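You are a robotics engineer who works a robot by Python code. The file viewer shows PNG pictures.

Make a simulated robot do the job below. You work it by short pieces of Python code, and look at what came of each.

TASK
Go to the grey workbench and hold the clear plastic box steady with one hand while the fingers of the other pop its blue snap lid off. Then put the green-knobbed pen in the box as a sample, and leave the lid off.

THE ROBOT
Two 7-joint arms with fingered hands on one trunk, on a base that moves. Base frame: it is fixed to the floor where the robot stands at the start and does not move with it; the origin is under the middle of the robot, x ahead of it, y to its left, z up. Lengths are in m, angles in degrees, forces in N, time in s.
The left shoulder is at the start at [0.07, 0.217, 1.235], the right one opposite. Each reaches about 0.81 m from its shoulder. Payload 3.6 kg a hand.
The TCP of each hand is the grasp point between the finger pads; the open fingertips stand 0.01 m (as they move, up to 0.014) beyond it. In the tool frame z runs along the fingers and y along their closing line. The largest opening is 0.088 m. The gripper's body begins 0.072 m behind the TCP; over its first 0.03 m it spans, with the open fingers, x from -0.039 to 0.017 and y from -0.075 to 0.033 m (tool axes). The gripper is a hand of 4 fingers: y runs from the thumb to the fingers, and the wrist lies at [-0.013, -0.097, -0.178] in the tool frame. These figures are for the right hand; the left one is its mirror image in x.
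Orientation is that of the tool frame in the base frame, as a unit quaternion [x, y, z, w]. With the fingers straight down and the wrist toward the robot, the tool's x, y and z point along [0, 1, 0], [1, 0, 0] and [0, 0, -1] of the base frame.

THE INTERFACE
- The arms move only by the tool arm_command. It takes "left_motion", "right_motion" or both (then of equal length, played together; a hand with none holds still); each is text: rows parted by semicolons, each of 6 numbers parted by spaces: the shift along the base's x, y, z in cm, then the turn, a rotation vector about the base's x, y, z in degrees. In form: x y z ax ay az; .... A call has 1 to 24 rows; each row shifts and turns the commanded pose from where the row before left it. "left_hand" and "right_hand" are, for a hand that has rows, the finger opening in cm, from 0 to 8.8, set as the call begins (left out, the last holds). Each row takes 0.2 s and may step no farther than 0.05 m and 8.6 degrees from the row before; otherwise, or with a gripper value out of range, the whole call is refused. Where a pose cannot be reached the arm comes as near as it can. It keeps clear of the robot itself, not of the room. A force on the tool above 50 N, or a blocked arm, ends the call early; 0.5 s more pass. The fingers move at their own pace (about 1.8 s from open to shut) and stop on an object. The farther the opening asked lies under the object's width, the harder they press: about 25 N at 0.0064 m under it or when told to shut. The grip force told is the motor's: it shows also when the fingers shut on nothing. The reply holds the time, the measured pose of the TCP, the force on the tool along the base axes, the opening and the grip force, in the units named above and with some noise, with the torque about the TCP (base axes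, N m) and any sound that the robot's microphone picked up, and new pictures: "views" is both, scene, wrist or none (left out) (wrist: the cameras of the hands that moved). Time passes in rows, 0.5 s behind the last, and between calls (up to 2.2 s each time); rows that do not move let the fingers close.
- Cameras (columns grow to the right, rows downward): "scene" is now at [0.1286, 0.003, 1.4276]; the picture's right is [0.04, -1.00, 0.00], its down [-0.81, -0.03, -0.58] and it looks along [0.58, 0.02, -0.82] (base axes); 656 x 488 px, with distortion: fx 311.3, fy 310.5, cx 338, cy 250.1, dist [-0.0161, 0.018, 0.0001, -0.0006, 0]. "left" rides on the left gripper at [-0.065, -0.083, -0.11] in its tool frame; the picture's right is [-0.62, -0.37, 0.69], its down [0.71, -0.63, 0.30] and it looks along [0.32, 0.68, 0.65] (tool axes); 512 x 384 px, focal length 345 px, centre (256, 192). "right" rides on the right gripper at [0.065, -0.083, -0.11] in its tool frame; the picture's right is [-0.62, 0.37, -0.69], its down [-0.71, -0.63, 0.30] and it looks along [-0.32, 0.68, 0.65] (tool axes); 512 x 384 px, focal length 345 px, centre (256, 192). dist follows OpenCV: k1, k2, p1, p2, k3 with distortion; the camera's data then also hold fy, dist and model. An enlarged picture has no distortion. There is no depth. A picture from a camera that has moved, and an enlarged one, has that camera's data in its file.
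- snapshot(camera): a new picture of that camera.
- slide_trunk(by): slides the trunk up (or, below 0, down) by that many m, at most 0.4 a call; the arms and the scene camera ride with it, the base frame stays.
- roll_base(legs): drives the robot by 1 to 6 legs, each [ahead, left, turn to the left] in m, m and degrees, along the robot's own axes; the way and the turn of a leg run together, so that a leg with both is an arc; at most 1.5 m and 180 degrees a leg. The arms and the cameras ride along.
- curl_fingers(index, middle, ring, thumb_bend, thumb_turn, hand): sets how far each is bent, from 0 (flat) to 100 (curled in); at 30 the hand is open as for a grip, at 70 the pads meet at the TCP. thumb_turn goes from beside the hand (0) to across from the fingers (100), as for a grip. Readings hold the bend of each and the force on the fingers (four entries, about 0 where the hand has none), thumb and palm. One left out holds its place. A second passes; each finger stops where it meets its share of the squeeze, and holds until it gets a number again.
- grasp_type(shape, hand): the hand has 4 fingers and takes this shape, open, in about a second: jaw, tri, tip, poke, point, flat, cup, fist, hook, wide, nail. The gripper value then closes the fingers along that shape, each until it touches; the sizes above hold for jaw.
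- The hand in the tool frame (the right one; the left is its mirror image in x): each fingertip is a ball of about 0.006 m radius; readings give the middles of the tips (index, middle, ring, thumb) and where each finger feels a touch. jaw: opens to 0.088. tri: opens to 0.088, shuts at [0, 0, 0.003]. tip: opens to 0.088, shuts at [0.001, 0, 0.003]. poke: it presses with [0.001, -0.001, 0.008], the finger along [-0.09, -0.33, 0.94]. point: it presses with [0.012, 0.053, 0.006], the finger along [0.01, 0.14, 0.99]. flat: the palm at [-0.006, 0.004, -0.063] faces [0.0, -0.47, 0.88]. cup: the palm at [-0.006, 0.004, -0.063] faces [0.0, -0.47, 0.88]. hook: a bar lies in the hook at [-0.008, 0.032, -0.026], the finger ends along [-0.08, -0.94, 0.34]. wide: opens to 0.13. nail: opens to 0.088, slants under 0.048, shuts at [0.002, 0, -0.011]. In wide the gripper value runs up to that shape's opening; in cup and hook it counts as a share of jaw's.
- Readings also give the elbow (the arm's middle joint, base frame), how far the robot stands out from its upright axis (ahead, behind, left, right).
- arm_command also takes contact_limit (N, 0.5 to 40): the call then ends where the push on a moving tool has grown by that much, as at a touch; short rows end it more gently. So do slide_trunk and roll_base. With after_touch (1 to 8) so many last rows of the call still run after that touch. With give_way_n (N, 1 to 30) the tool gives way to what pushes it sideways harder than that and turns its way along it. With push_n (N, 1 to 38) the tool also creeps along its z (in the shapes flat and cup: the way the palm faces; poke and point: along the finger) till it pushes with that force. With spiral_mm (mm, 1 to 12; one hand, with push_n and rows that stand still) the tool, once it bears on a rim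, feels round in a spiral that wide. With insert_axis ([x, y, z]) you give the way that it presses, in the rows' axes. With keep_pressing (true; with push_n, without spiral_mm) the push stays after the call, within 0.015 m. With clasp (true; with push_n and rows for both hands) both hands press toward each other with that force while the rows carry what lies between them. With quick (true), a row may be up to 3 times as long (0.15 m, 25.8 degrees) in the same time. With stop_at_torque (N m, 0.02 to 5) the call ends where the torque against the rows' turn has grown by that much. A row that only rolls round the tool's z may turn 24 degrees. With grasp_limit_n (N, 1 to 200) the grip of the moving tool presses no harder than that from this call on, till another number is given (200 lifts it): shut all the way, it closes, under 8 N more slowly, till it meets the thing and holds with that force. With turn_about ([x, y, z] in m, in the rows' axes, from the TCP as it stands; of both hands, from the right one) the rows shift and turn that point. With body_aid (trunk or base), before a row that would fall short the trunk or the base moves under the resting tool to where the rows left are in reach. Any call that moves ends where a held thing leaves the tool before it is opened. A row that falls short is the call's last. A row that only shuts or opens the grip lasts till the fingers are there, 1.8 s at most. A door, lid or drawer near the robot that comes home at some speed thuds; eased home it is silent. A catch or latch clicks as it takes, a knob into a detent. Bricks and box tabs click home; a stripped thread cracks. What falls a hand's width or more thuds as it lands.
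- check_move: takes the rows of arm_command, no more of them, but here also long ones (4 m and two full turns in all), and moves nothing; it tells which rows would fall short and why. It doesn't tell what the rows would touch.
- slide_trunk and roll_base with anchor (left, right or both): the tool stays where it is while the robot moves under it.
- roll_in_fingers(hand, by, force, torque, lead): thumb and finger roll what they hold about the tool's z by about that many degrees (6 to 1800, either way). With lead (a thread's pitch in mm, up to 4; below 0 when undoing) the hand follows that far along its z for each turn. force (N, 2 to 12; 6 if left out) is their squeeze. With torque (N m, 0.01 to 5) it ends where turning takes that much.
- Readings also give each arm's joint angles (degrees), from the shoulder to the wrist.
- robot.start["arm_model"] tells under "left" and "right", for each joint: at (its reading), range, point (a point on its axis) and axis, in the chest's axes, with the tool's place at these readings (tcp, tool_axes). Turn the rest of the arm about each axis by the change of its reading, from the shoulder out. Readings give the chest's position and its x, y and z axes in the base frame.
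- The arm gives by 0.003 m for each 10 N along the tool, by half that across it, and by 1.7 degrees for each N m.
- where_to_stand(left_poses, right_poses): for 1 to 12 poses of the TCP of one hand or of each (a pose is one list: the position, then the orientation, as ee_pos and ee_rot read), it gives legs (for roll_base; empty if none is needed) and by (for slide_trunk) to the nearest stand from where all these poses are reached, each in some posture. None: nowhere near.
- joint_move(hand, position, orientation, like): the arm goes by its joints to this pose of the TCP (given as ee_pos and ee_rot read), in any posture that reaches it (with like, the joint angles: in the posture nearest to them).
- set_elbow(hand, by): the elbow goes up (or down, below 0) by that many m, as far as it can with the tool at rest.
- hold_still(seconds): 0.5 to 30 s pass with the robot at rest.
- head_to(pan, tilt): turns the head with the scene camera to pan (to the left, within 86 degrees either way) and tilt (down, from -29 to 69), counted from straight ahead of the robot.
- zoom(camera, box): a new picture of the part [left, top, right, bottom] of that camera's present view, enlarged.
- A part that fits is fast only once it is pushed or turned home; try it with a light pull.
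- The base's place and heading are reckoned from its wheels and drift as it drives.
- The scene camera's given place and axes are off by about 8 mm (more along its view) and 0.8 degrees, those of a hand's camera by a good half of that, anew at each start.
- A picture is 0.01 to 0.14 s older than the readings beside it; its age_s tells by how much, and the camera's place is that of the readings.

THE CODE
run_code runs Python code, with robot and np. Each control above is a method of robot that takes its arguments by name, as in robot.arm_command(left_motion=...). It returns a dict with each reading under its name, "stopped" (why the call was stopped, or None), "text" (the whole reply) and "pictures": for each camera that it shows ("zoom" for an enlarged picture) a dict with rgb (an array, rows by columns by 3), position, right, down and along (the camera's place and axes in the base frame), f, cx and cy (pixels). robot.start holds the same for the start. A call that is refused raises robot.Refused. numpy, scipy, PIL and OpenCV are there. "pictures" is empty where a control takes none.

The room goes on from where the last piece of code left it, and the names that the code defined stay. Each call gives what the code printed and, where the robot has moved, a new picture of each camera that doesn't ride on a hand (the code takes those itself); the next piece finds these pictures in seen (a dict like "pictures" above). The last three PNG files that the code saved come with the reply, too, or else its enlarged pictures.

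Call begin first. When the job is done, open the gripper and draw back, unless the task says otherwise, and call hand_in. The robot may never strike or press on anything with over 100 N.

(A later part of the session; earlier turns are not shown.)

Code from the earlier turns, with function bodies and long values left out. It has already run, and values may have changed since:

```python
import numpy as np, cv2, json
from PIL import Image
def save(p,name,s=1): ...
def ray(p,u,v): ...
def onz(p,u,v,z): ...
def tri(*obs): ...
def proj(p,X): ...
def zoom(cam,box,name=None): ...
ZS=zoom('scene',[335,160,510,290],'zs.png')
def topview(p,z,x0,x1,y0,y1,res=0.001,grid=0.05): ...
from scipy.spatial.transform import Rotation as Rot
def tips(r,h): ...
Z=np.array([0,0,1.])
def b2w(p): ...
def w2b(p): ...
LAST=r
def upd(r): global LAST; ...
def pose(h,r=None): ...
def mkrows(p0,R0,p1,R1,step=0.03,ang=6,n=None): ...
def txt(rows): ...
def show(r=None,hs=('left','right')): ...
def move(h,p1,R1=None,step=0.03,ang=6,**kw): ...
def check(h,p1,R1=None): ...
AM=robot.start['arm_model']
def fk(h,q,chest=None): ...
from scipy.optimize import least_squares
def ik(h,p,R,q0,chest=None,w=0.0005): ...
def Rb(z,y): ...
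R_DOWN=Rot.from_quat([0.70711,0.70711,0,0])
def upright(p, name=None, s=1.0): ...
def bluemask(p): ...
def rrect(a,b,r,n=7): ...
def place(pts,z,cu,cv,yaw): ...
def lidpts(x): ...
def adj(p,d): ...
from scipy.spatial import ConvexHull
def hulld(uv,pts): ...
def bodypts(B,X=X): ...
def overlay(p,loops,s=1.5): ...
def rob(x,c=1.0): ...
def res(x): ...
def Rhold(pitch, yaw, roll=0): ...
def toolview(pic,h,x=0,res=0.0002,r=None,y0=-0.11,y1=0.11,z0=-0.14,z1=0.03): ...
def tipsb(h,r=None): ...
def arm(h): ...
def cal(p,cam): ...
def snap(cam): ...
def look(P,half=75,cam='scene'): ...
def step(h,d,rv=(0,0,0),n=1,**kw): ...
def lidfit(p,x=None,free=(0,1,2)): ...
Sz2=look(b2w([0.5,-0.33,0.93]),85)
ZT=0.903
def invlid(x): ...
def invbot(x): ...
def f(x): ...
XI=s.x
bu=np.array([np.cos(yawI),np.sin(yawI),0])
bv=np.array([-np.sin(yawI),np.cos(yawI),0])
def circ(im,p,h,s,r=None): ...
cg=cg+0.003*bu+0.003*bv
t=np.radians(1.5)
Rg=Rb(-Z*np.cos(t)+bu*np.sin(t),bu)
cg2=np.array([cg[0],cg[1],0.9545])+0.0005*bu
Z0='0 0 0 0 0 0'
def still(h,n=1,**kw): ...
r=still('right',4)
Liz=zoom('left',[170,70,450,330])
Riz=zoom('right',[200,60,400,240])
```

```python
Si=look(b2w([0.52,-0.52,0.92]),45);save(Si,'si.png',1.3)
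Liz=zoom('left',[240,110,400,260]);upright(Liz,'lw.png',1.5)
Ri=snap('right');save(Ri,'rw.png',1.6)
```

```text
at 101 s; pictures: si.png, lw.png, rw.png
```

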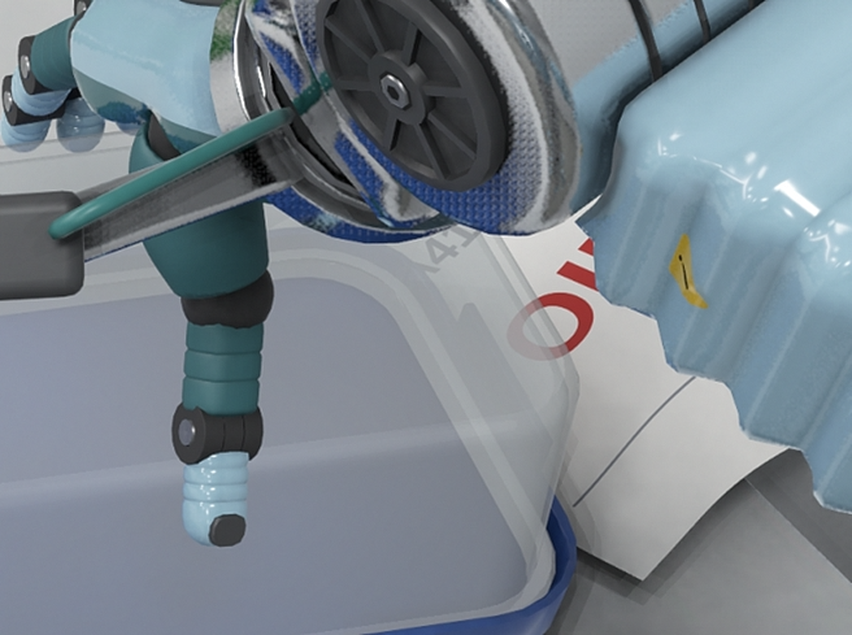

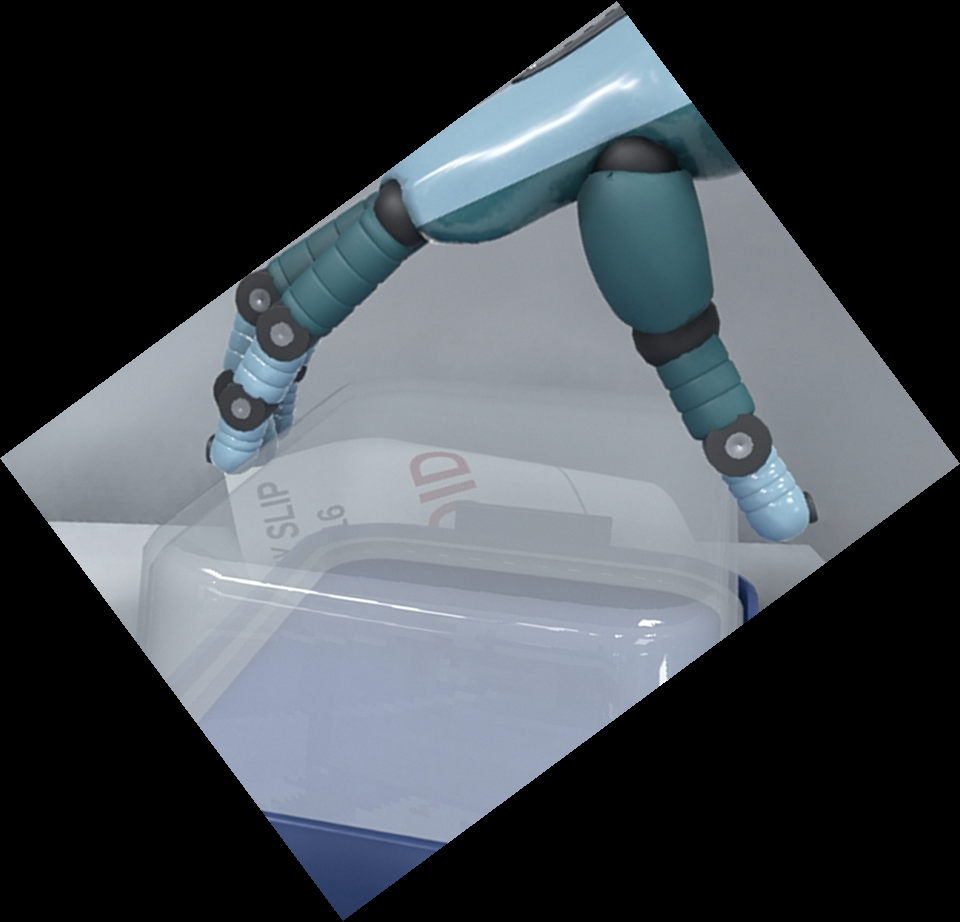

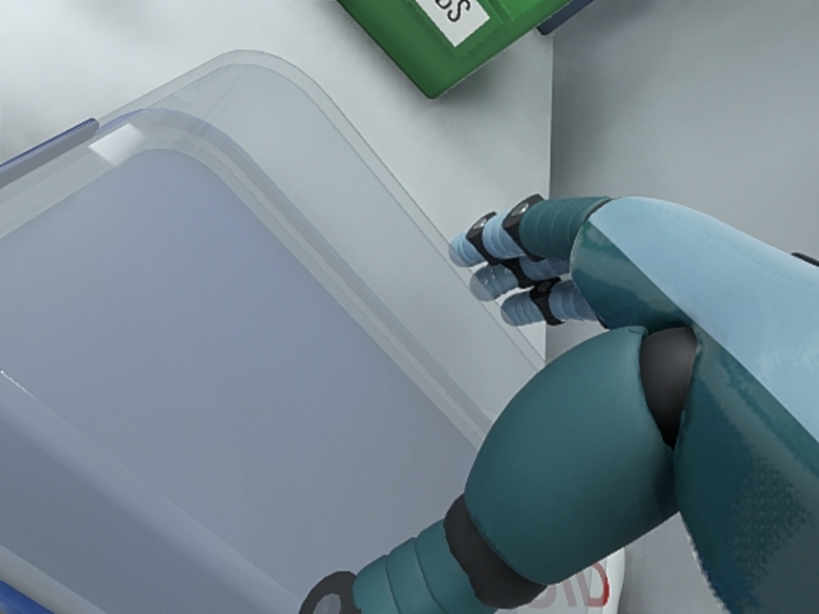

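```python
r=upd(robot.arm_command(right_motion='0 0 0.1 0 0 0;0 0 0.2 0 0 0;0 0 0.3 0 0 0;0 0 0.4 0 0 0;0 0 0.6 0 0 0;0 0 1 0 0 0;0 0 1 0 0 0;0 0 1 0 0 0;0 0 0.4 0 0 0;'+Z0+';'+Z0+';'+Z0,right_hand=9.0,grasp_limit_n=14));show(hs=['right']);print(tips(r,'right'))
Li=snap('left');upright(Li,'lw.png',1.7)
Si=look(b2w([0.52,-0.46,0.92]),75);save(Si,'si.png',1.3)
```

```text
STOPPED: stopped in row 8 (right hand): the held thing left the tool; the commanded pose is now the measured one
right tcp_b [ 0.5199 -0.417   0.9882] F_b [-0.3  0.   0.6] T_b [-0.03 -0.02 -0.01] open 0.0879 grip 13.6 ff [0.0, 0.1, 0.1, 0.0, 0.0, 0.0] bend [31.0, 29.0, 28.0, 13.0, 97.0]
    elbow_b [ 0.098  -0.4431  1.1123] q [54.6, 36.1, -51.5, 85.1, -137.6, 66.6, -151.3]
    right joints allow a turn about the tool's z of [110.0, -10.0]
    stopped in row 8 (right hand) the held thing left the tool; the commanded pose is now the measured one
[[ 0.0053  0.0494  0.0025]
 [-0.0087  0.0514  0.0031]
 [-0.0234  0.0525 -0.0014]
 [ 0.0004 -0.0511  0.001 ]]
at 103 s; pictures: scene, lw.png, si.png
```

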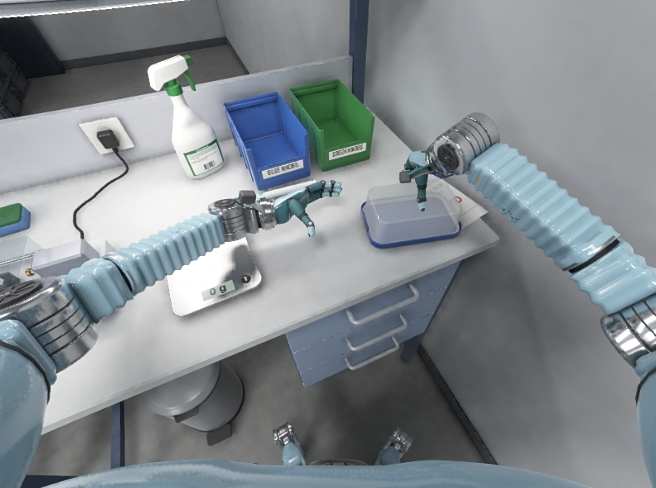

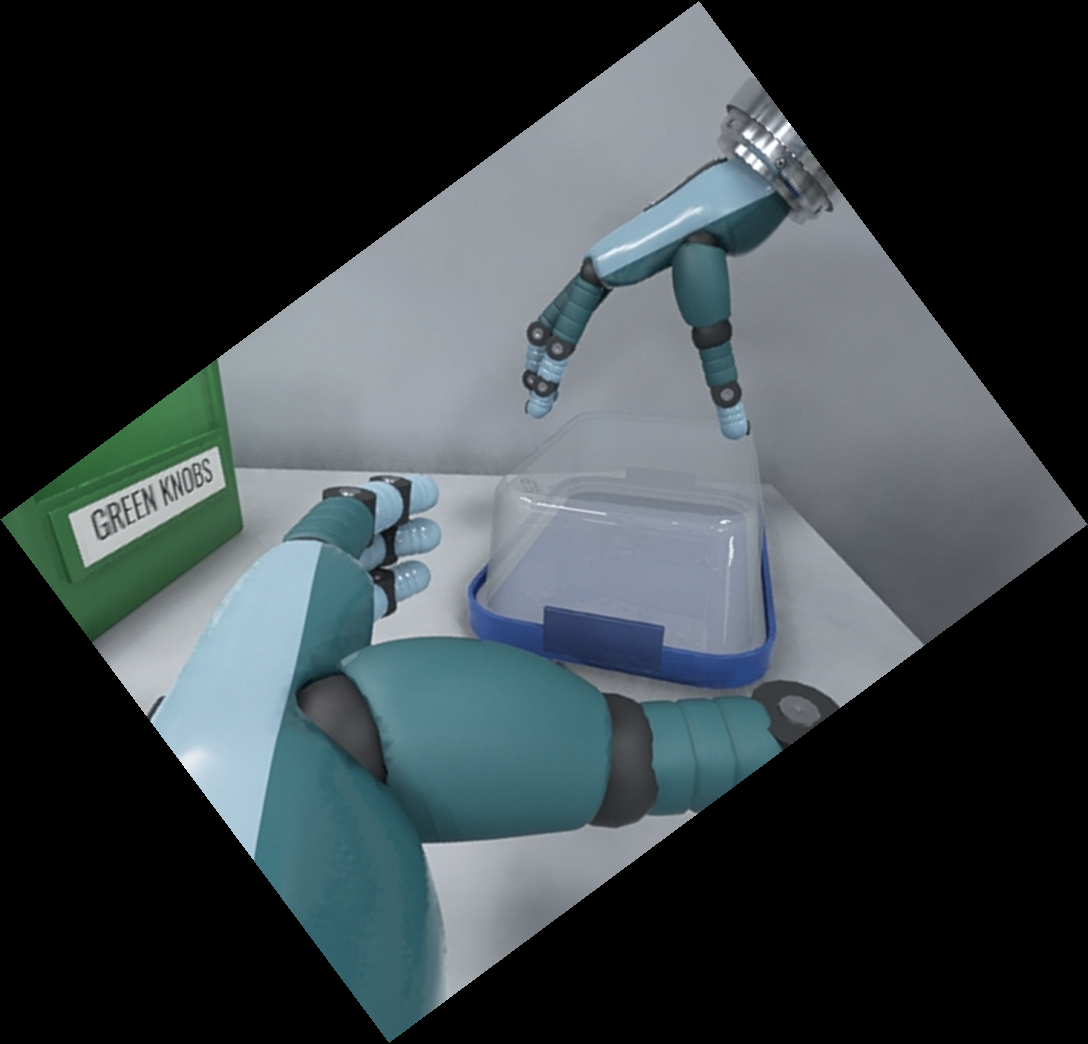

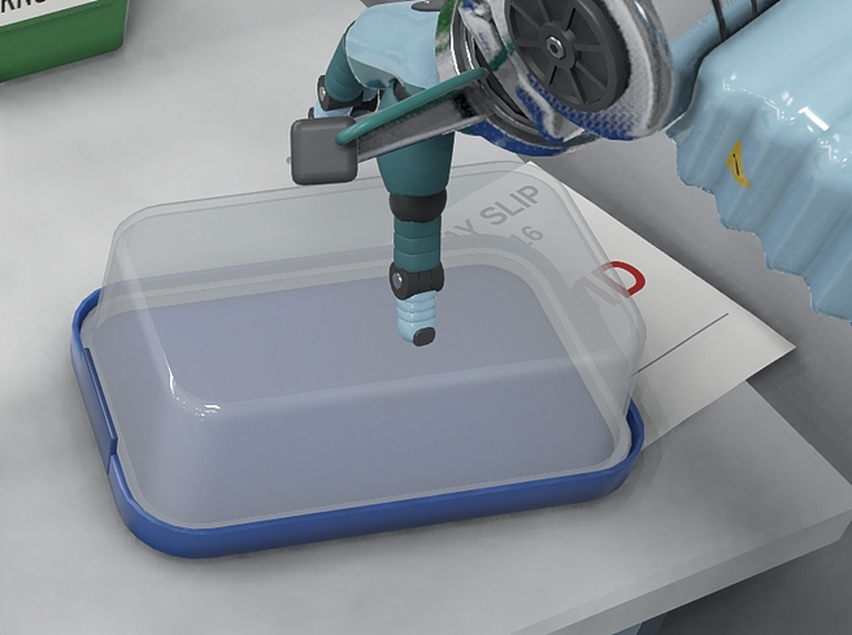

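```python
print(LAST['text'][-700:])
move('right',pose('right')[0]+b2w([0,0.06,0.10]),step=0.03)
ims=[]
for i in range(4):
    r=upd(robot.hold_still(seconds=0.7))
    ims.append(look(b2w([0.52,-0.46,0.92]),75))
Image.fromarray(np.vstack([np.hstack([i['rgb'] for i in ims[:2]]),np.hstack([i['rgb'] for i in ims[2:]])])).save('o.png')
Ri=snap('right');save(Ri,'rw.png',1.6);Si=ims[-1]
```

```text
, 0.1, 0.1, 0.0, 0.0, 0.0]
right_fingertips: [[0.0053, 0.0494, 0.0025], [-0.0087, 0.0514, 0.0031], [-0.0234, 0.0525, -0.0014], [0.0004, -0.0511, 0.001]]
right_joint angles: [54.6, 36.1, -51.5, 85.1, -137.6, 66.6, -151.3]
right_elbow: [0.2736, -0.3621, 1.1123]
right joints allow a turn about the tool's z of: [110.0, -10.0]
trunk travel left (down, up): [-0.725, 0.215]
robot x, y, heading: [0.0009, 0.0035, 0.2]
stands out: [0.712, 0.322, 0.406, 0.441]
chest position: [-0.0002, -0.0002, 1.2354]
chest axes: [[1.0, 0.0, -0.0004], [0.0, 1.0, 0.0], [0.0004, 0.0, 1.0]]
head pan, tilt: [-0.1, 52.1]
stopped in row 8 (right hand): the held thing left the tool; the commanded pose is now the measured one
at 108 s; pictures: scene, o.png, rw.png
```

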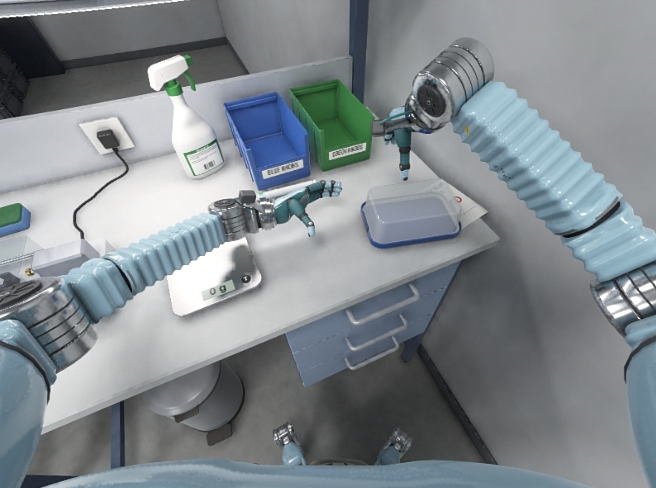

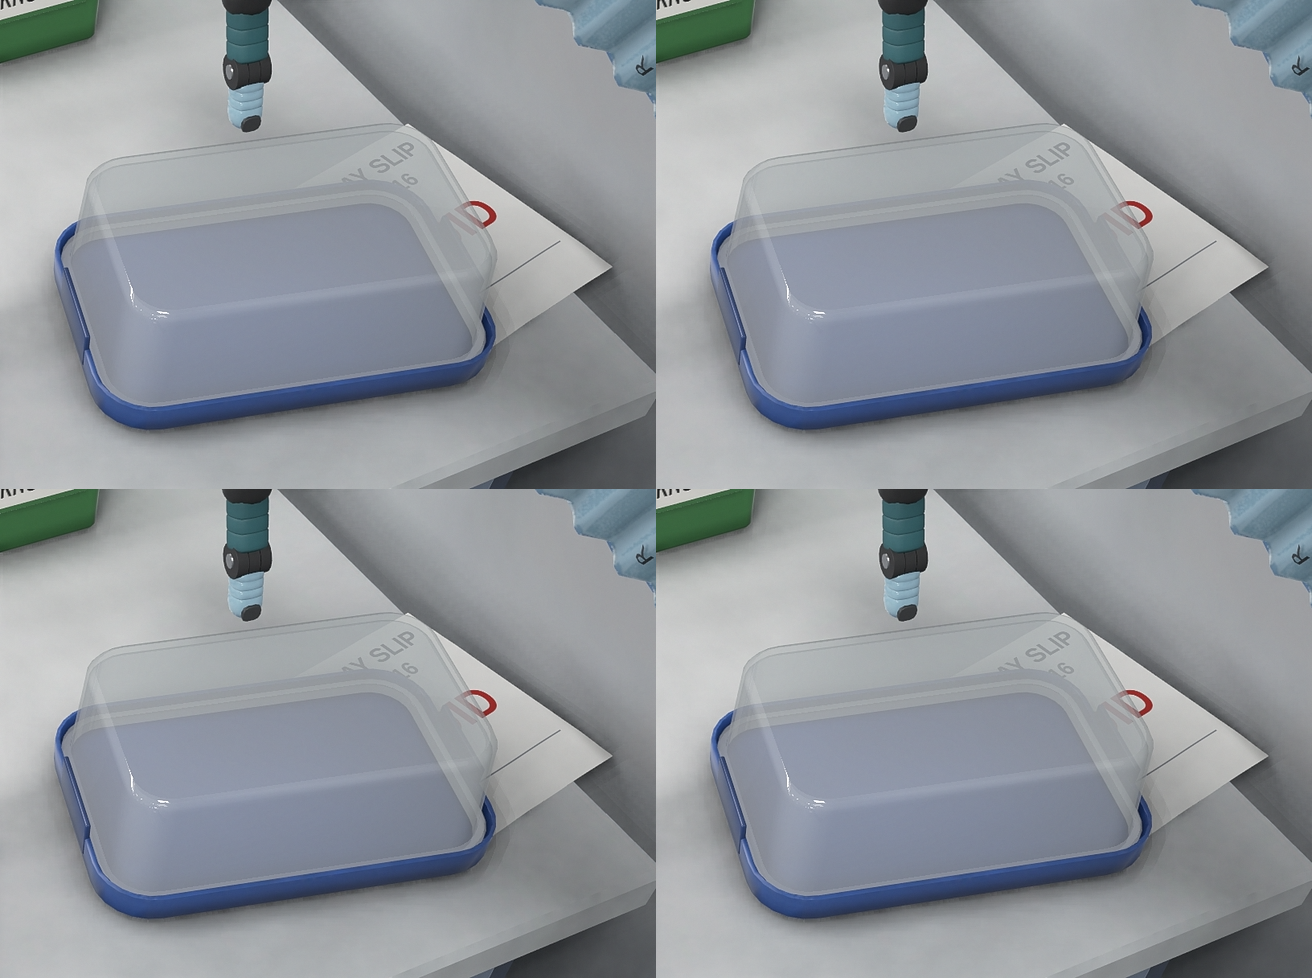

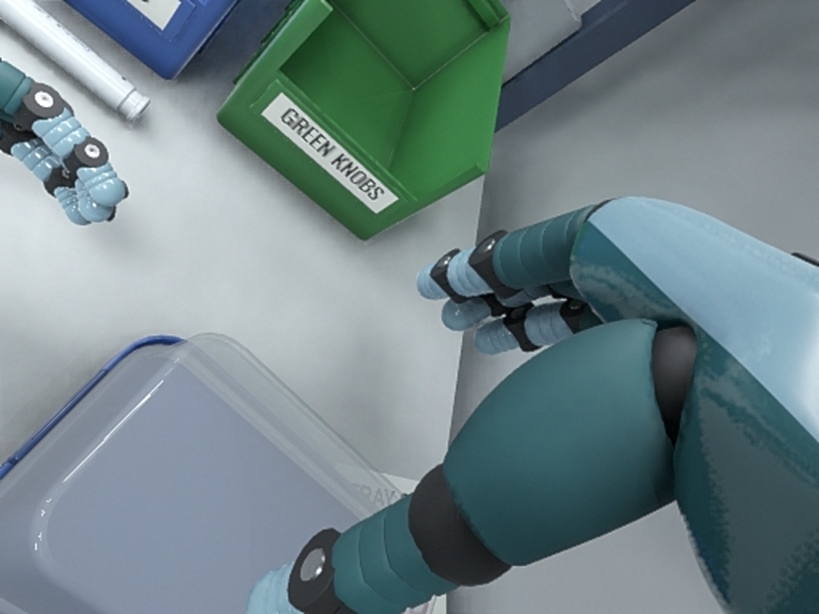

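```python
move('right',b2w([0.38,-0.46,1.10]),Rot.from_euler('z',8,degrees=True)*R_DOWN);show(hs=['right']);print(arm('right')[3:])
Ri=snap('right');save(Ri,'rw.png',2)
Li=snap('left');Liz=zoom('left',[170,90,420,330]);save(Liz,'lw.png',2)
```

```text
right tcp_b [ 0.3795 -0.4595  1.1016] F_b [0.3 0.1 0.2] T_b [ 0.07 -0.03  0.01] open 0.0896 grip 0.1 ff [0.0, 0.0, 0.1, 0.0, 0.0, 0.1] bend [29.0, 30.0, 29.0, 35.0, 97.0]
    elbow_b [-0.0164 -0.4946  1.1643] q [49.4, 63.2, -35.7, 113.2, -118.4, 79.7, -150.2]
    right joints allow a turn about the tool's z of [330.0, -10.0]
[[-0.0155 -0.4953  1.1638]
 [ 0.0864 -0.4976  1.1974]
 [ 0.2833 -0.4444  1.2787]
 [ 0.3149 -0.4536  1.2347]]
at 109 s; pictures: scene, rw.png, lw.png
```

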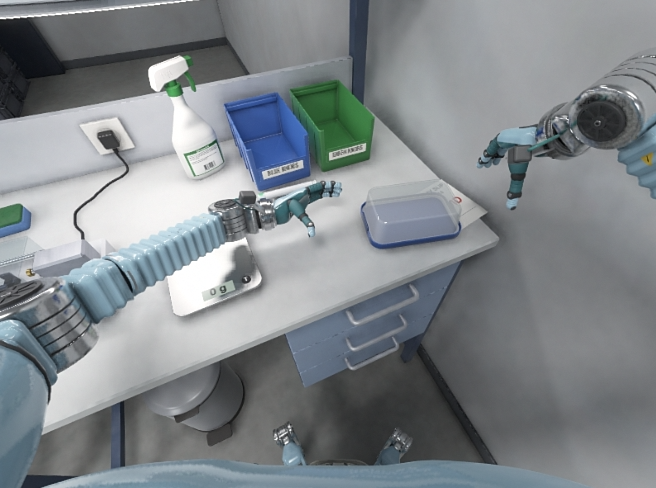

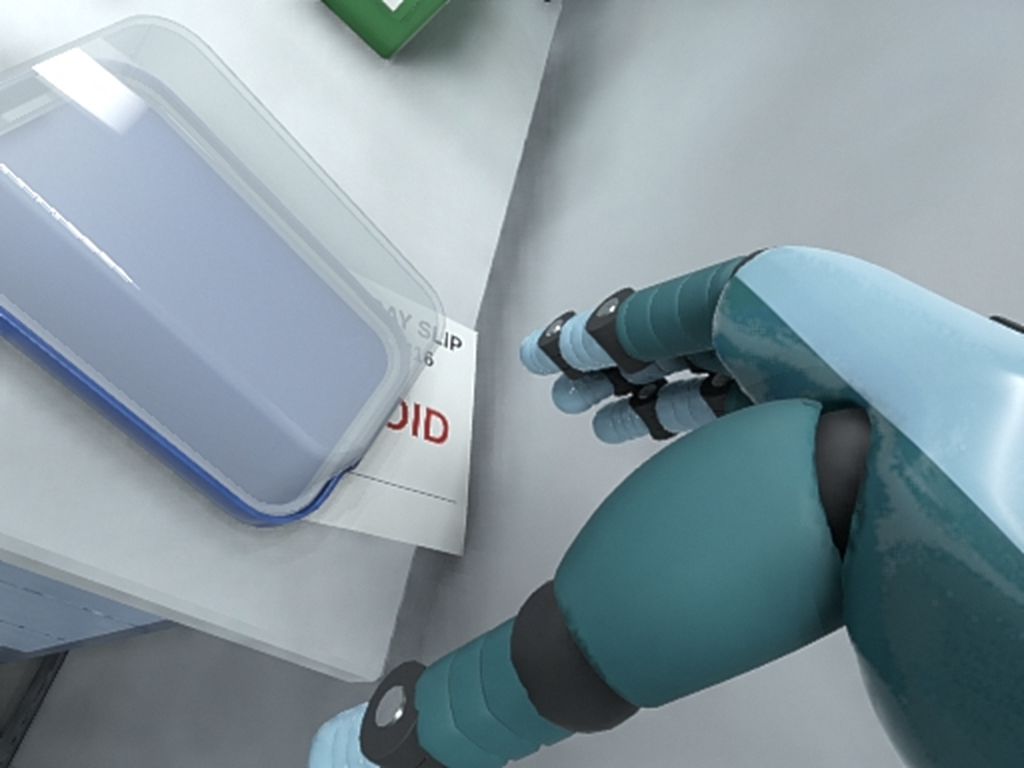

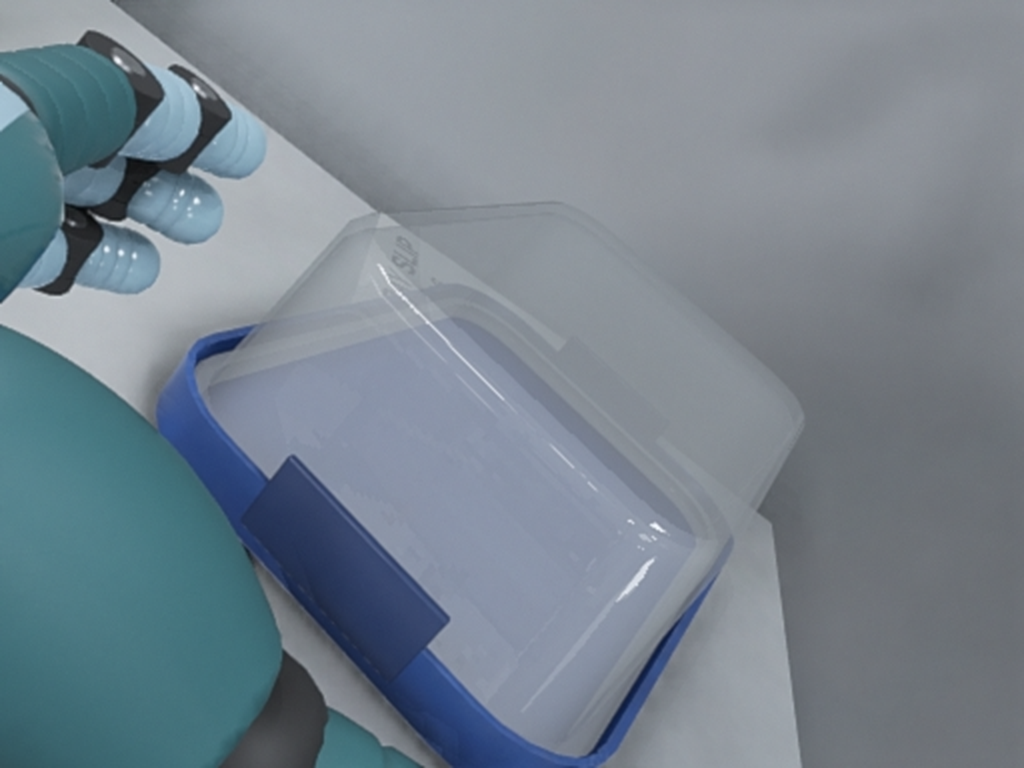

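```python
Sc=cal(Si,'scene');Rc=cal(Ri,'right')
a,e=tri((Sc,612,267),(Rc,231,277.5));print('near right',w2b(a),e)
b,e=tri((Sc,406,124),(Rc,239,166.5));print('far right',w2b(b),e)
def slip(nr,fr):
    d=(fr-nr)[:2];d/=np.linalg.norm(d);n=np.array([-d[1],d[0]]);return (nr+fr)[:2]/2+0.0525*n,np.degrees(np.arctan2(d[1],d[0]))
SL0=slip(w2b(onz(cal(ZS,'scene'),528,222,ZT)),w2b(onz(cal(ZS,'scene'),379,85,ZT)));print(SL0,w2b(onz(cal(ZS,'scene'),393,280,ZT)))
print(slip(w2b(onz(Sc,612,267,ZT)),w2b(onz(Sc,406,124,ZT))))
print('bench corner',w2b(onz(Rc,385/2,672/2,ZT)),w2b(onz(Rc,520/2,150/2,ZT)),w2b(onz(Rc,0,535/2,ZT)))
def invfit(p,cam='scene',x0=None):
    a=p['rgb'].astype(float);m=((a[...,2]-a[...,0]>50)&(a[...,2]-a[...,1]>28)&(a[...,0]<90)).astype(np.uint8)
    n,l,st,c=cv2.connectedComponentsWithStats(m);m=(l==1+np.argmax(st[1:,4])).astype(np.uint8)
    c=max(cv2.findContours(m,cv2.RETR_EXTERNAL,cv2.CHAIN_APPROX_NONE)[0],key=len)[:,0].astype(float)
    eq=ConvexHull(c).equations;d=(c@eq[:,:2].T+eq[:,2]).max(1);c=c[d>-1.5]
    s=least_squares(lambda x:hulld(proj(cal(p,cam),invlid(x)),c),XI[:3] if x0 is None else x0,x_scale=0.01,loss='soft_l1')
    s=least_squares(lambda x:hulld(proj(cal(p,cam),invlid(x)),c),s.x,x_scale=0.01,loss='cauchy')
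    return s.x,np.median(np.abs(s.fun))
print(invfit(Sz2),invfit(Si))
```

```text
near right [ 0.4589 -0.6096  0.9006] [7.404290558300943e-05, 7.404290558283078e-05]
far right [ 0.6115 -0.5856  0.8949] [0.0003348006637009756, 0.0003348006637009168]
(array([ 0.5214, -0.5087]), np.float64(2.533886038952312)) [ 0.4452 -0.4589  0.903 ]
(array([ 0.5207, -0.541 ]), np.float64(11.235443699878784))
bench corner [ 0.3854 -0.5774  0.903 ] [ 0.7951 -0.5748  0.903 ] [ 0.3846 -0.4024  0.903 ]
(array([ 0.5237, -0.4259, -0.2446]), np.float64(0.43993897620200073)) (array([ 0.5135, -0.4186, -0.2194]), np.float64(0.5830651114757757))
at 109 s; pictures: none, as the robot has not moved
```

```python
Wz=zoom('scene',[380,320,540,480]);Wc=cal(Wz,'scene')
loops=[]
im=cv2.resize(Wz['rgb'],None,fx=1.6,fy=1.6,interpolation=cv2.INTER_CUBIC)
im=np.clip(im.astype(float)*1.6,0,255).astype(np.uint8)
for v in (-0.56,-0.60,-0.64,-0.68):
    uv=proj(Wc,np.array([b2w([u,v,0]) for u in np.linspace(-0.1,0.6,20)]))*1.6
    cv2.polylines(im,[uv.astype(np.int32)],False,(255,0,0),1);cv2.putText(im,str(v),tuple(uv[8].astype(int)),0,0.5,(255,255,0),1)
Image.fromarray(im).save('o.png')
```

```text
at 109 s; pictures: o.png
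```

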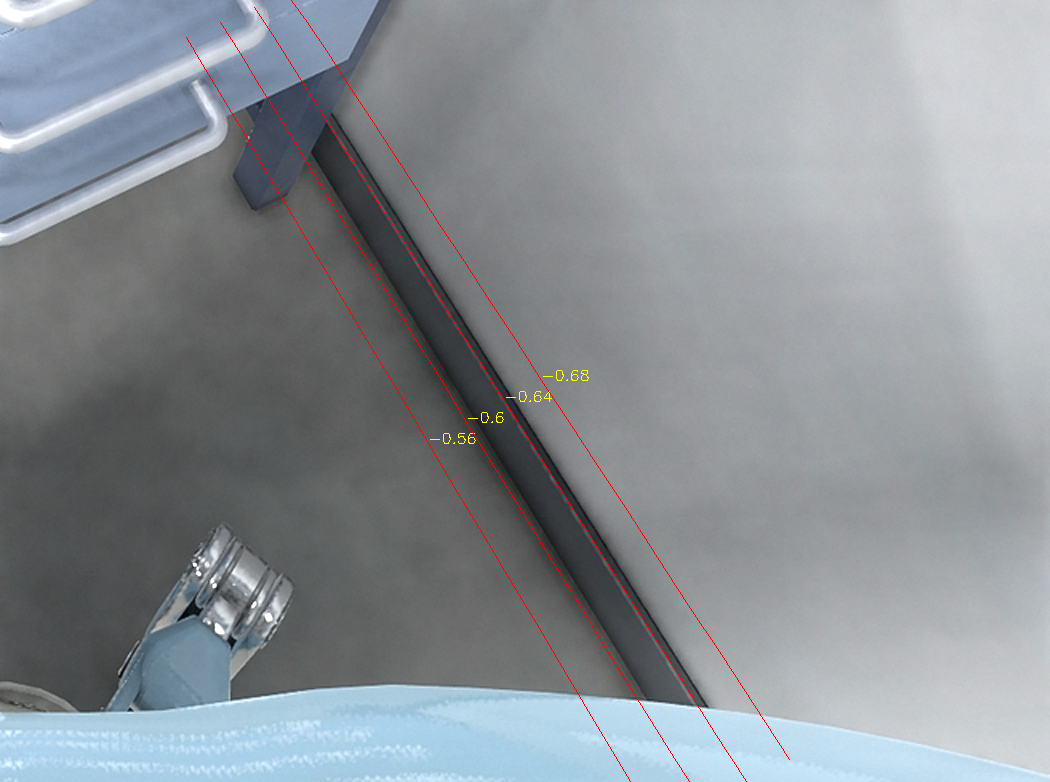

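```python
xi=invfit(Si)[0];print(xi)
ci=np.array([xi[0]-0.002,xi[1]+0.002,0]);yawI=xi[2]-0.012;bu=np.array([np.cos(yawI),np.sin(yawI),0]);bv=np.array([-np.sin(yawI),np.cos(yawI),0])
Rd=Rb(-Z,bu)
RdL=Rot.from_rotvec(Z*3,degrees=True)*Rd;RdR=Rot.from_rotvec(-Z*3,degrees=True)*Rd
pL=ci+0.118*bv+[0,0,0.955];pR=ci-0.118*bv+[0,0,0.955]
for h,p,R in (('left',pL,RdL),('right',pR,RdR)):
    for dz in (0,0.06):
        q,e=ik(h,b2w(p+[0,0,dz]),R,AM[h]['at']);print(h,q.round(),round(e,4),w2b(fk(h,q)[2])[[3,5]].round(3).tolist())
move('left',pose('left')[0]+b2w([-0.02,0.02,0.08]))
upd(robot.grasp_type(shape='jaw',hand='left'));upd(robot.grasp_type(shape='jaw',hand='right'))
print(check('left',b2w(pL+[0,0,0.07]),RdL));print(check('right',b2w(pR+[0,0,0.07]),RdR))
```

```text
[ 0.5135 -0.4186 -0.2194]
left [ 74.   4. -86.  65.  38. -78.  81.] 0.0 [[0.394, 0.046, 1.164], [0.445, -0.272, 1.133]]
left [ 80.   5. -84.  68.  42. -83.  79.] 0.0 [[0.402, 0.049, 1.191], [0.445, -0.272, 1.193]]
right [  51.   42.  -46.   74. -128.   59. -168.] 0.0 [[0.069, -0.459, 1.116], [0.388, -0.516, 1.133]]
right [  56.   43.  -44.   77. -126.   67. -168.] 0.0 [[0.073, -0.466, 1.134], [0.388, -0.516, 1.193]]
left hand would fall short: row 5, 6, 7, 8 (row 5: joint 3, 7 at its end (1 is at the shoulder); short by 0.012 m and 12.0 degrees; another posture of the arm reaches the last pose; with body_aid the robot looks for a place from which the rows are in reach)
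left fingertips at the last pose, as now bent (base frame): [[0.664, -0.043, 1.023], [0.661, -0.029, 1.022], [0.659, -0.015, 1.025], [0.567, -0.062, 1.024]]
every row is in reach
right fingertips at the last pose, as now bent (base frame): [[0.707, -0.269, 1.021], [0.713, -0.282, 1.021], [0.715, -0.296, 1.024], [0.613, -0.287, 1.023]]
at 112 s; pictures: scene
```

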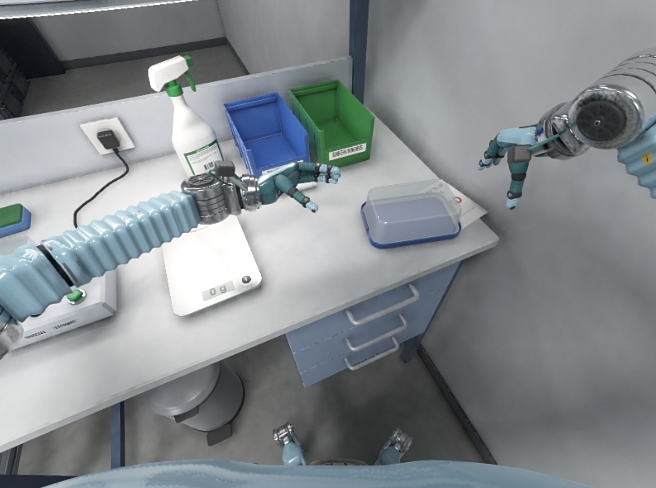

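```python
Rh=Rhold(15,3)
print(check('left',b2w([0.49,-0.2,1.07]),Rh))
move('left',b2w([0.49,-0.2,1.07]),Rh);show(hs=['left'])
print(check('left',b2w(pL+[0,0.02,0.08]),RdL))
```

```text
every row is in reach
left fingertips at the last pose, as now bent (base frame): [[0.573, 0.043, 1.074], [0.573, 0.046, 1.06], [0.571, 0.052, 1.047], [0.485, -0.001, 1.069]]
left tcp_b [ 0.4901 -0.2002  1.0695] F_b [ 0.5  1.2 -0.1] T_b [-0.    0.01 -0.04] open 0.0808 grip 0.0 ff [0.0, 0.1, 0.0, 0.1, 0.0, 0.0] bend [31.0, 30.0, 30.0, 28.0, 97.0]
    elbow_b [0.3562 0.2933 1.0948] q [40.1, 50.9, -63.6, 124.9, -10.7, -43.8, 151.9]
    left joints allow a turn about the tool's z of [40.0, -120.0]
every row is in reach
left fingertips at the last pose, as now bent (base frame): [[0.656, -0.025, 1.033], [0.653, -0.011, 1.032], [0.651, 0.003, 1.035], [0.559, -0.044, 1.034]]
at 117 s; pictures: scene
```

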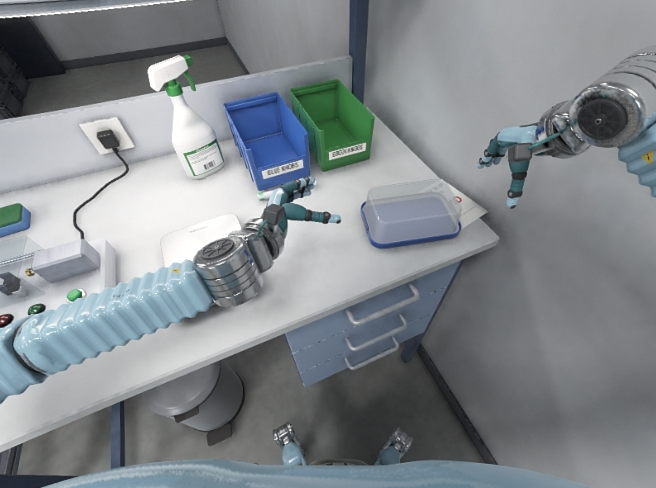

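```python
move('left',b2w(pL+[0,0.02,0.08]),RdL,left_hand=3.0)
move('right',b2w(pR+[0,0,0.06]),RdR,right_hand=3.0,grasp_limit_n=200)
move('left',b2w(pL+[0,0,0.03]),RdL,step=0.015)
move('right',b2w(pR+[0,0,0.03]),RdR,step=0.015)
show();print(tipsb('left'),tipsb('right'),arm('right')[3:])
Li=snap('left');Ri=snap('right')
Image.fromarray(np.hstack([Li['rgb'],Ri['rgb']])).resize((1536,576),Image.LANCZOS).save('b.png')
Si2=look(b2w([0.51,-0.42,0.94]),90);save(Si2,'si.png',1.5)
```

```text
left tcp_b [ 0.54   -0.3019  0.9862] F_b [-0.6 -0.5  0.7] T_b [-0.01  0.02  0.01] open 0.0302 grip 0.0 ff [0.1, 0.1, 0.0, 0.0, 0.0, 0.1] bend [57.0, 57.0, 56.0, 57.0, 100.0]
    elbow_b [0.4004 0.0484 1.1824] q [78.3, 4.5, -86.3, 66.8, 41.9, -80.2, 80.5]
right tcp_b [ 0.4824 -0.5299  0.988 ] F_b [ 0.6 -0.2  0. ] T_b [-0.01 -0.   -0.04] open 0.0309 grip 0.1 ff [0.0, 0.0, 0.0, 0.1, 0.1, 0.0] bend [57.0, 57.0, 56.0, 56.0, 100.0]
    elbow_b [ 0.0695 -0.4649  1.1258] q [54.1, 43.7, -45.8, 76.1, -126.7, 63.2, -167.2]
    right joints allow a turn about the tool's z of [110.0, 0.0]
[[ 0.5602 -0.3099  0.9831]
 [ 0.5631 -0.2972  0.983 ]
 [ 0.5646 -0.283   0.9861]
 [ 0.5185 -0.298   0.9833]] [[ 0.5042 -0.5306  0.9854]
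 [ 0.5    -0.544   0.9854]
 [ 0.4966 -0.558   0.9872]
 [ 0.4621 -0.5236  0.986 ]] [[ 0.0689 -0.4633  1.1256]
 [ 0.1708 -0.4972  1.1287]
 [ 0.3867 -0.5146  1.1648]
 [ 0.4184 -0.5238  1.1209]]
at 128 s; pictures: scene, b.png, si.png
```

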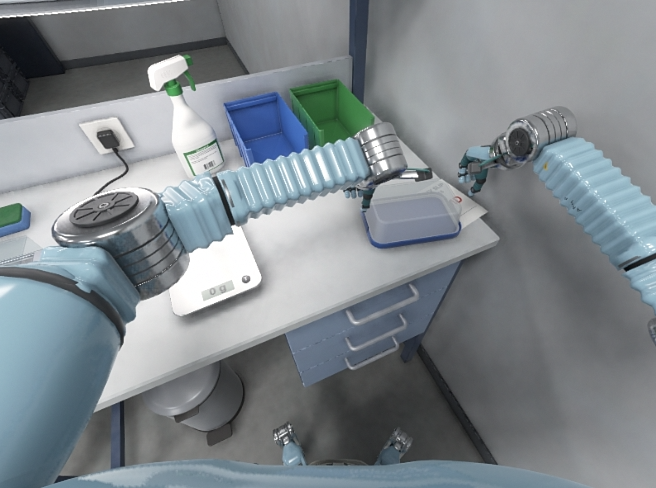

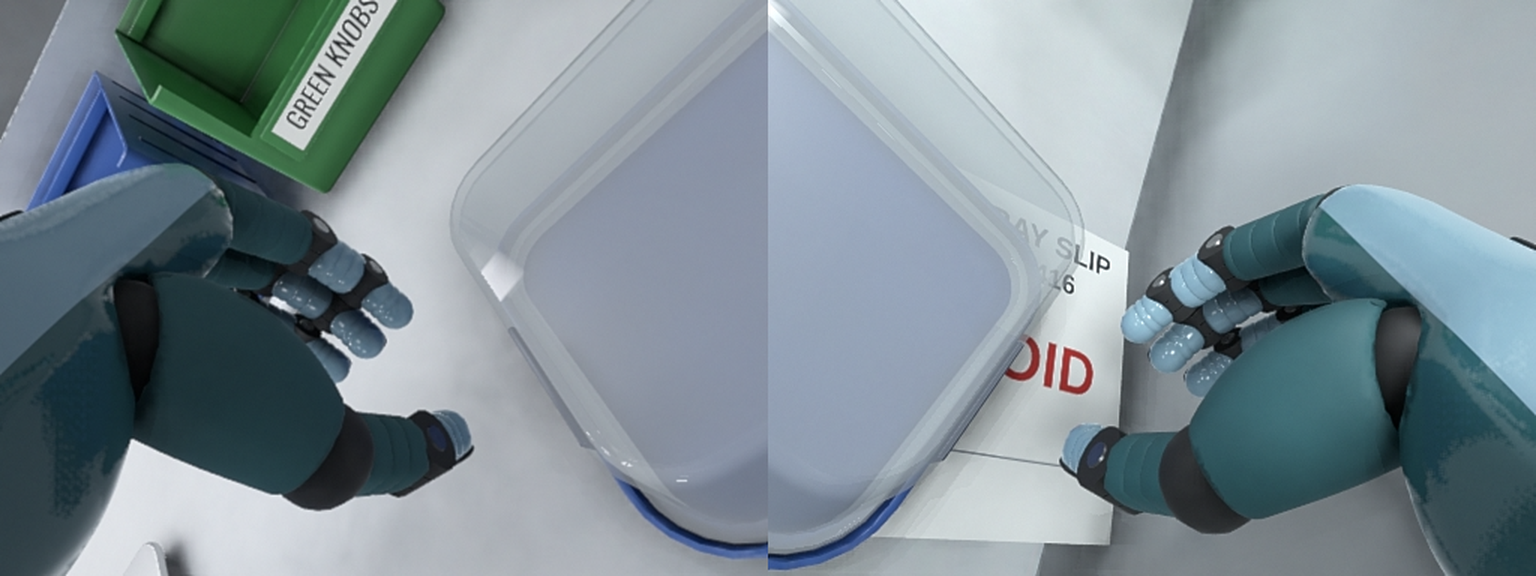

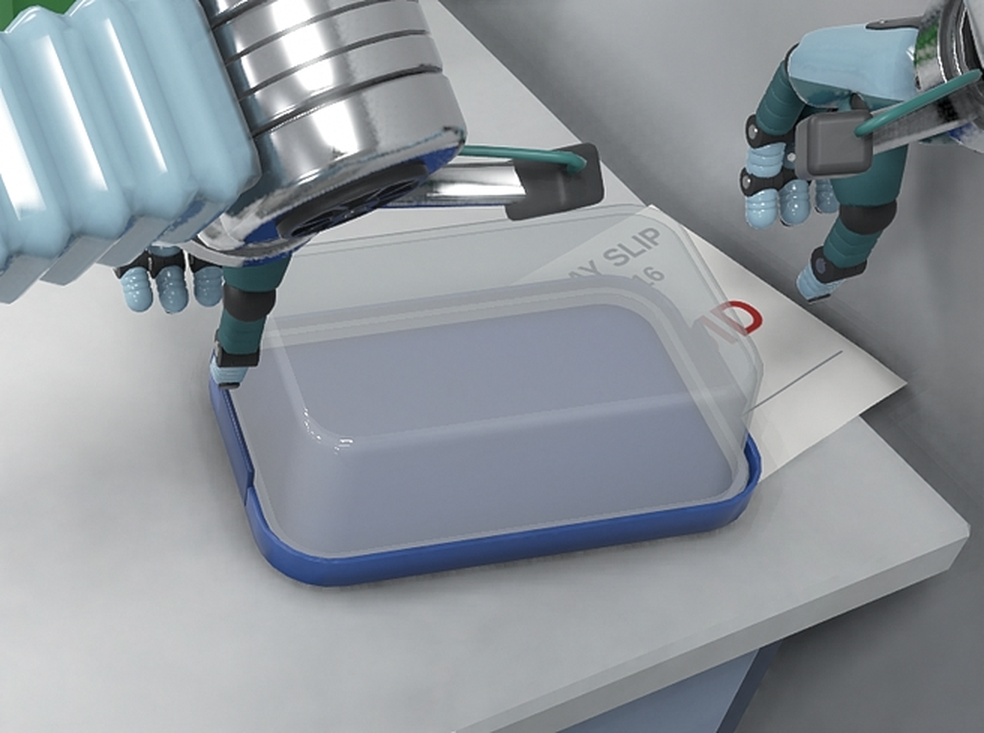

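```python
bL=np.array([(628,0),(540,92),(465,178),(451,215),(458,255),(520,365),(590,455)])/1.5
bR=(np.array([(908,0),(985,95),(1060,185),(1084,225),(1078,262),(1010,360),(940,460)])-[768,0])/1.5
def f(x):
    y=np.r_[x[:3],x[3],x[4],0.019,0.972]
    return np.r_[hulld(proj(cal(Li,'left'),invbot(y)),bL[:6]),hulld(proj(cal(Ri,'right'),invbot(y)),bR[:6]),(x[3]-0.056)*2000]
s=least_squares(f,[ci[0],ci[1],yawI,0.056,0.092],x_scale=0.01);print(s.x,s.fun.round(1))
def both(dl,dr,n=1,rl=(0,0,0),rr=(0,0,0),**kw):
    return upd(robot.arm_command(left_motion=txt([np.r_[b2w(dl)*100/n,b2w(rl)/n]]*n),right_motion=txt([np.r_[b2w(dr)*100/n,b2w(rr)/n]]*n),**kw))
def tb(h): return w2b(pose(h)[0])
r=both(pL+[0,0,-0.002]-tb('left'),pR+[0,0,-0.002]-tb('right'),n=6);show()
for h in ('left','right'): print(h,(tipsb(h)-np.r_[s.x[:2],0])@np.stack([bu,bv,Z],1))
Li=snap('left');Ri=snap('right')
Image.fromarray(np.hstack([Li['rgb'],Ri['rgb']])).resize((1536,576),Image.LANCZOS).save('b.png')
```

```text
[ 0.511  -0.4158 -0.2513  0.056   0.091 ] [ 0.3  0.4 -2.7 -4.5 -1.   3.3  5.6  1.2 -2.  -1.  -0.3  0.6 -0. ]
left tcp_b [ 0.5367 -0.3016  0.951 ] F_b [0.4 0.1 1. ] T_b [ 0.03 -0.   -0.04] open 0.0302 grip 0.0 ff [0.0, 0.0, 0.0, 0.0, 0.1, 0.1] bend [57.0, 57.0, 56.0, 57.0, 100.0]
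    elbow_b [0.3952 0.0466 1.1662] q [75.2, 3.8, -87.7, 64.9, 39.4, -77.4, 81.8]
right tcp_b [ 0.4855 -0.5294  0.9526] F_b [-0.3 -0.4 -0.2] T_b [-0.02  0.03  0.  ] open 0.0309 grip 0.0 ff [0.1, 0.1, 0.0, 0.0, 0.0, 0.0] bend [57.0, 57.0, 56.0, 56.0, 100.0]
    elbow_b [ 0.0709 -0.4589  1.1118] q [51.0, 41.8, -45.6, 73.3, -128.5, 59.3, -168.2]
    left joints allow a turn about the tool's z of [110.0, -20.0]
    right joints allow a turn about the tool's z of [100.0, 0.0]
left [[ 0.0203  0.1139  0.9479]
 [ 0.0202  0.1269  0.9478]
 [ 0.0183  0.1412  0.9509]
 [-0.0231  0.1159  0.9481]]
right [[ 0.0225 -0.1121  0.95  ]
 [ 0.0215 -0.1262  0.95  ]
 [ 0.0215 -0.1405  0.9519]
 [-0.02   -0.115   0.9506]]
at 130 s; pictures: scene, b.png
```

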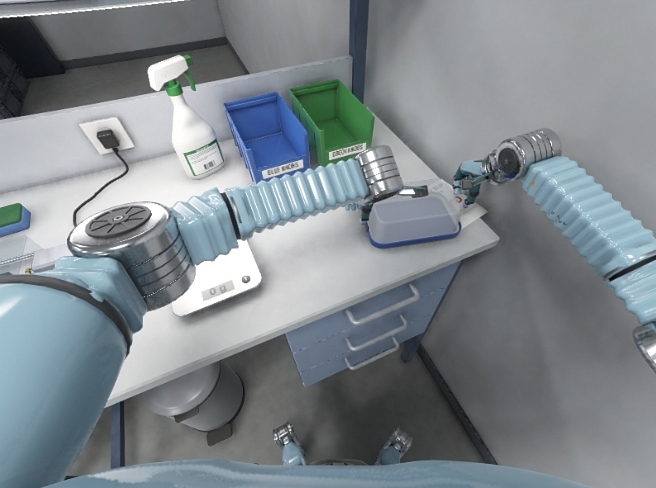

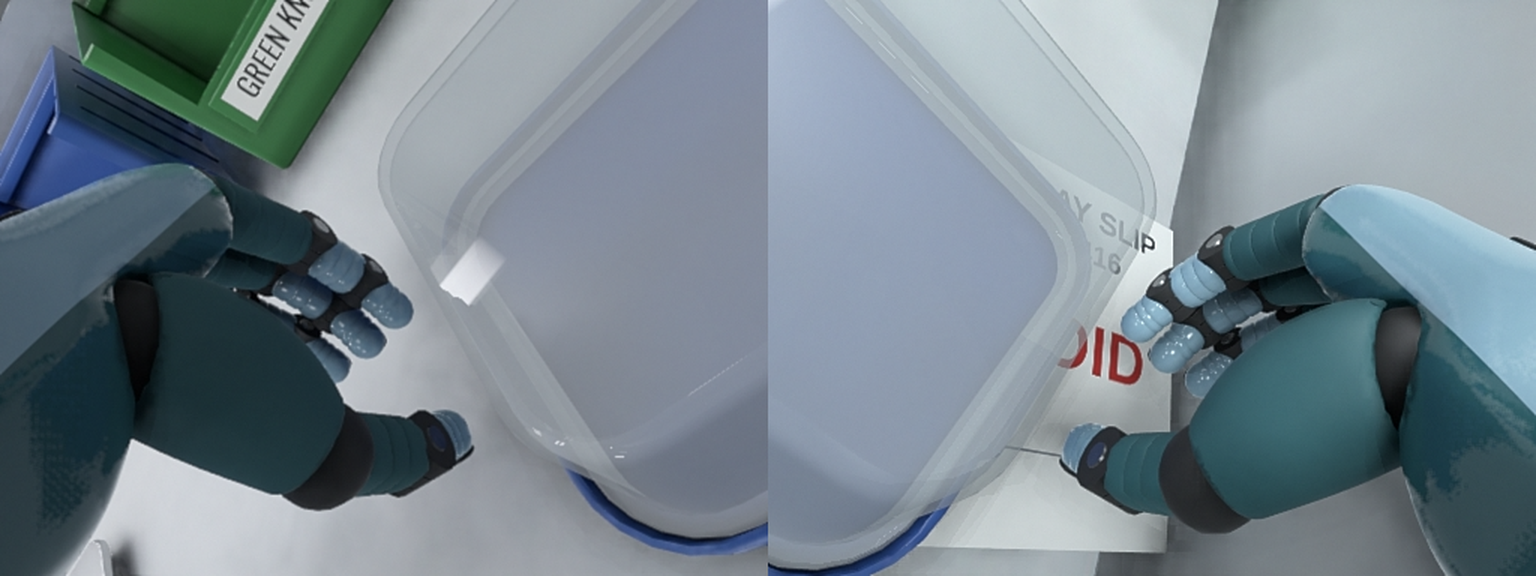

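```python
def loc(h): return (tipsb(h)-np.r_[s.x[:2],0])@np.stack([bu,bv,Z],1)
r=both(-0.008*bv,0.007*bv,n=3)
done={'left':False,'right':False}
for i in range(14):
    for h in done:
        if max(r[h+'_finger forces'])>=0.3 or r.get(h+'_touch'): done[h]=True
    print(i,loc('left')[[0,3],1],loc('right')[[0,3],1],r['left_finger forces'],r['right_finger forces'],done)
    if all(done.values()): break
    r=both(-0.001*bv*(not done['left']),0.001*bv*(not done['right']),n=1)
show()
Si2=look(b2w([0.51,-0.42,0.94]),90);save(Si2,'si.png',1.5)
```

```text
0 [0.105 0.107] [-0.1056 -0.1084] [0.0, 0.0, 0.0, 0.0, 0.0, 0.0] [0.1, 0.0, 0.0, 0.0, 0.0, 0.0] {'left': False, 'right': False}
1 [0.1036 0.1056] [-0.1057 -0.1085] [0.0, 0.0, 0.0, 0.0, 0.0, 0.0] [0.0, 0.0, 0.0, 0.0, 0.1, 0.0] {'left': False, 'right': False}
2 [0.1037 0.1057] [-0.1041 -0.1069] [0.0, 0.0, 0.0, 0.1, 0.0, 0.0] [0.1, 0.0, 0.0, 0.0, 0.0, 0.1] {'left': False, 'right': False}
3 [0.1038 0.1058] [-0.1041 -0.1069] [0.0, 0.0, 0.0, 0.0, 0.1, 0.0] [0.0, 0.0, 0.1, 0.0, 0.0, 0.0] {'left': False, 'right': False}
4 [0.1024 0.1044] [-0.1035 -0.1064] [0.0, 0.0, 0.0, 0.0, 0.1, 0.0] [0.0, 0.0, 0.0, 0.0, 0.0, 0.0] {'left': False, 'right': False}
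5 [0.101 0.103] [-0.1012 -0.104 ] [0.1, 0.1, 0.0, 0.1, 0.1, 0.1] [0.0, 0.0, 0.0, 0.0, 0.0, 0.0] {'left': False, 'right': False}
6 [0.1005 0.1026] [-0.1    -0.1028] [0.2, 0.0, 0.0, 0.1, 0.0, 0.0] [0.1, 0.0, 0.0, 0.0, 0.0, 0.1] {'left': False, 'right': False}
7 [0.0983 0.1002] [-0.0995 -0.1023] [1.3, 0.0, 0.1, 0.1, 0.2, 0.1] [1.1, 0.0, 0.0, 0.0, 0.1, 0.1] {'left': True, 'right': True}
left tcp_b [ 0.5345 -0.3172  0.9528] F_b [0.1 0.7 0. ] T_b [-0.    0.02  0.05] open 0.0302 grip 0.0 ff [1.3, 0.0, 0.1, 0.1, 0.2, 0.1] bend [56.0, 57.0, 56.0, 57.0, 100.0]
    elbow_b [0.3841 0.0279 1.1669] q [75.2, 0.0, -87.4, 60.3, 39.3, -76.9, 81.1]
right tcp_b [ 0.49   -0.5176  0.9518] F_b [-0.9 -0.6  0.2] T_b [ 0.02  0.   -0.02] open 0.0309 grip 0.1 ff [1.1, 0.0, 0.0, 0.0, 0.1, 0.1] bend [57.0, 57.0, 56.0, 56.0, 100.0]
    elbow_b [ 0.0722 -0.4559  1.114 ] q [51.0, 41.4, -46.3, 74.8, -129.9, 59.8, -165.8]
    left_touch [[-0.0114, 0.0275, -0.0111], None, None, None]
    right_touch [[0.0115, 0.029, -0.0118], None, None, None]
    left joints allow a turn about the tool's z of [100.0, -20.0]
    right joints allow a turn about the tool's z of [100.0, 0.0]
at 134 s; pictures: scene, si.png
```

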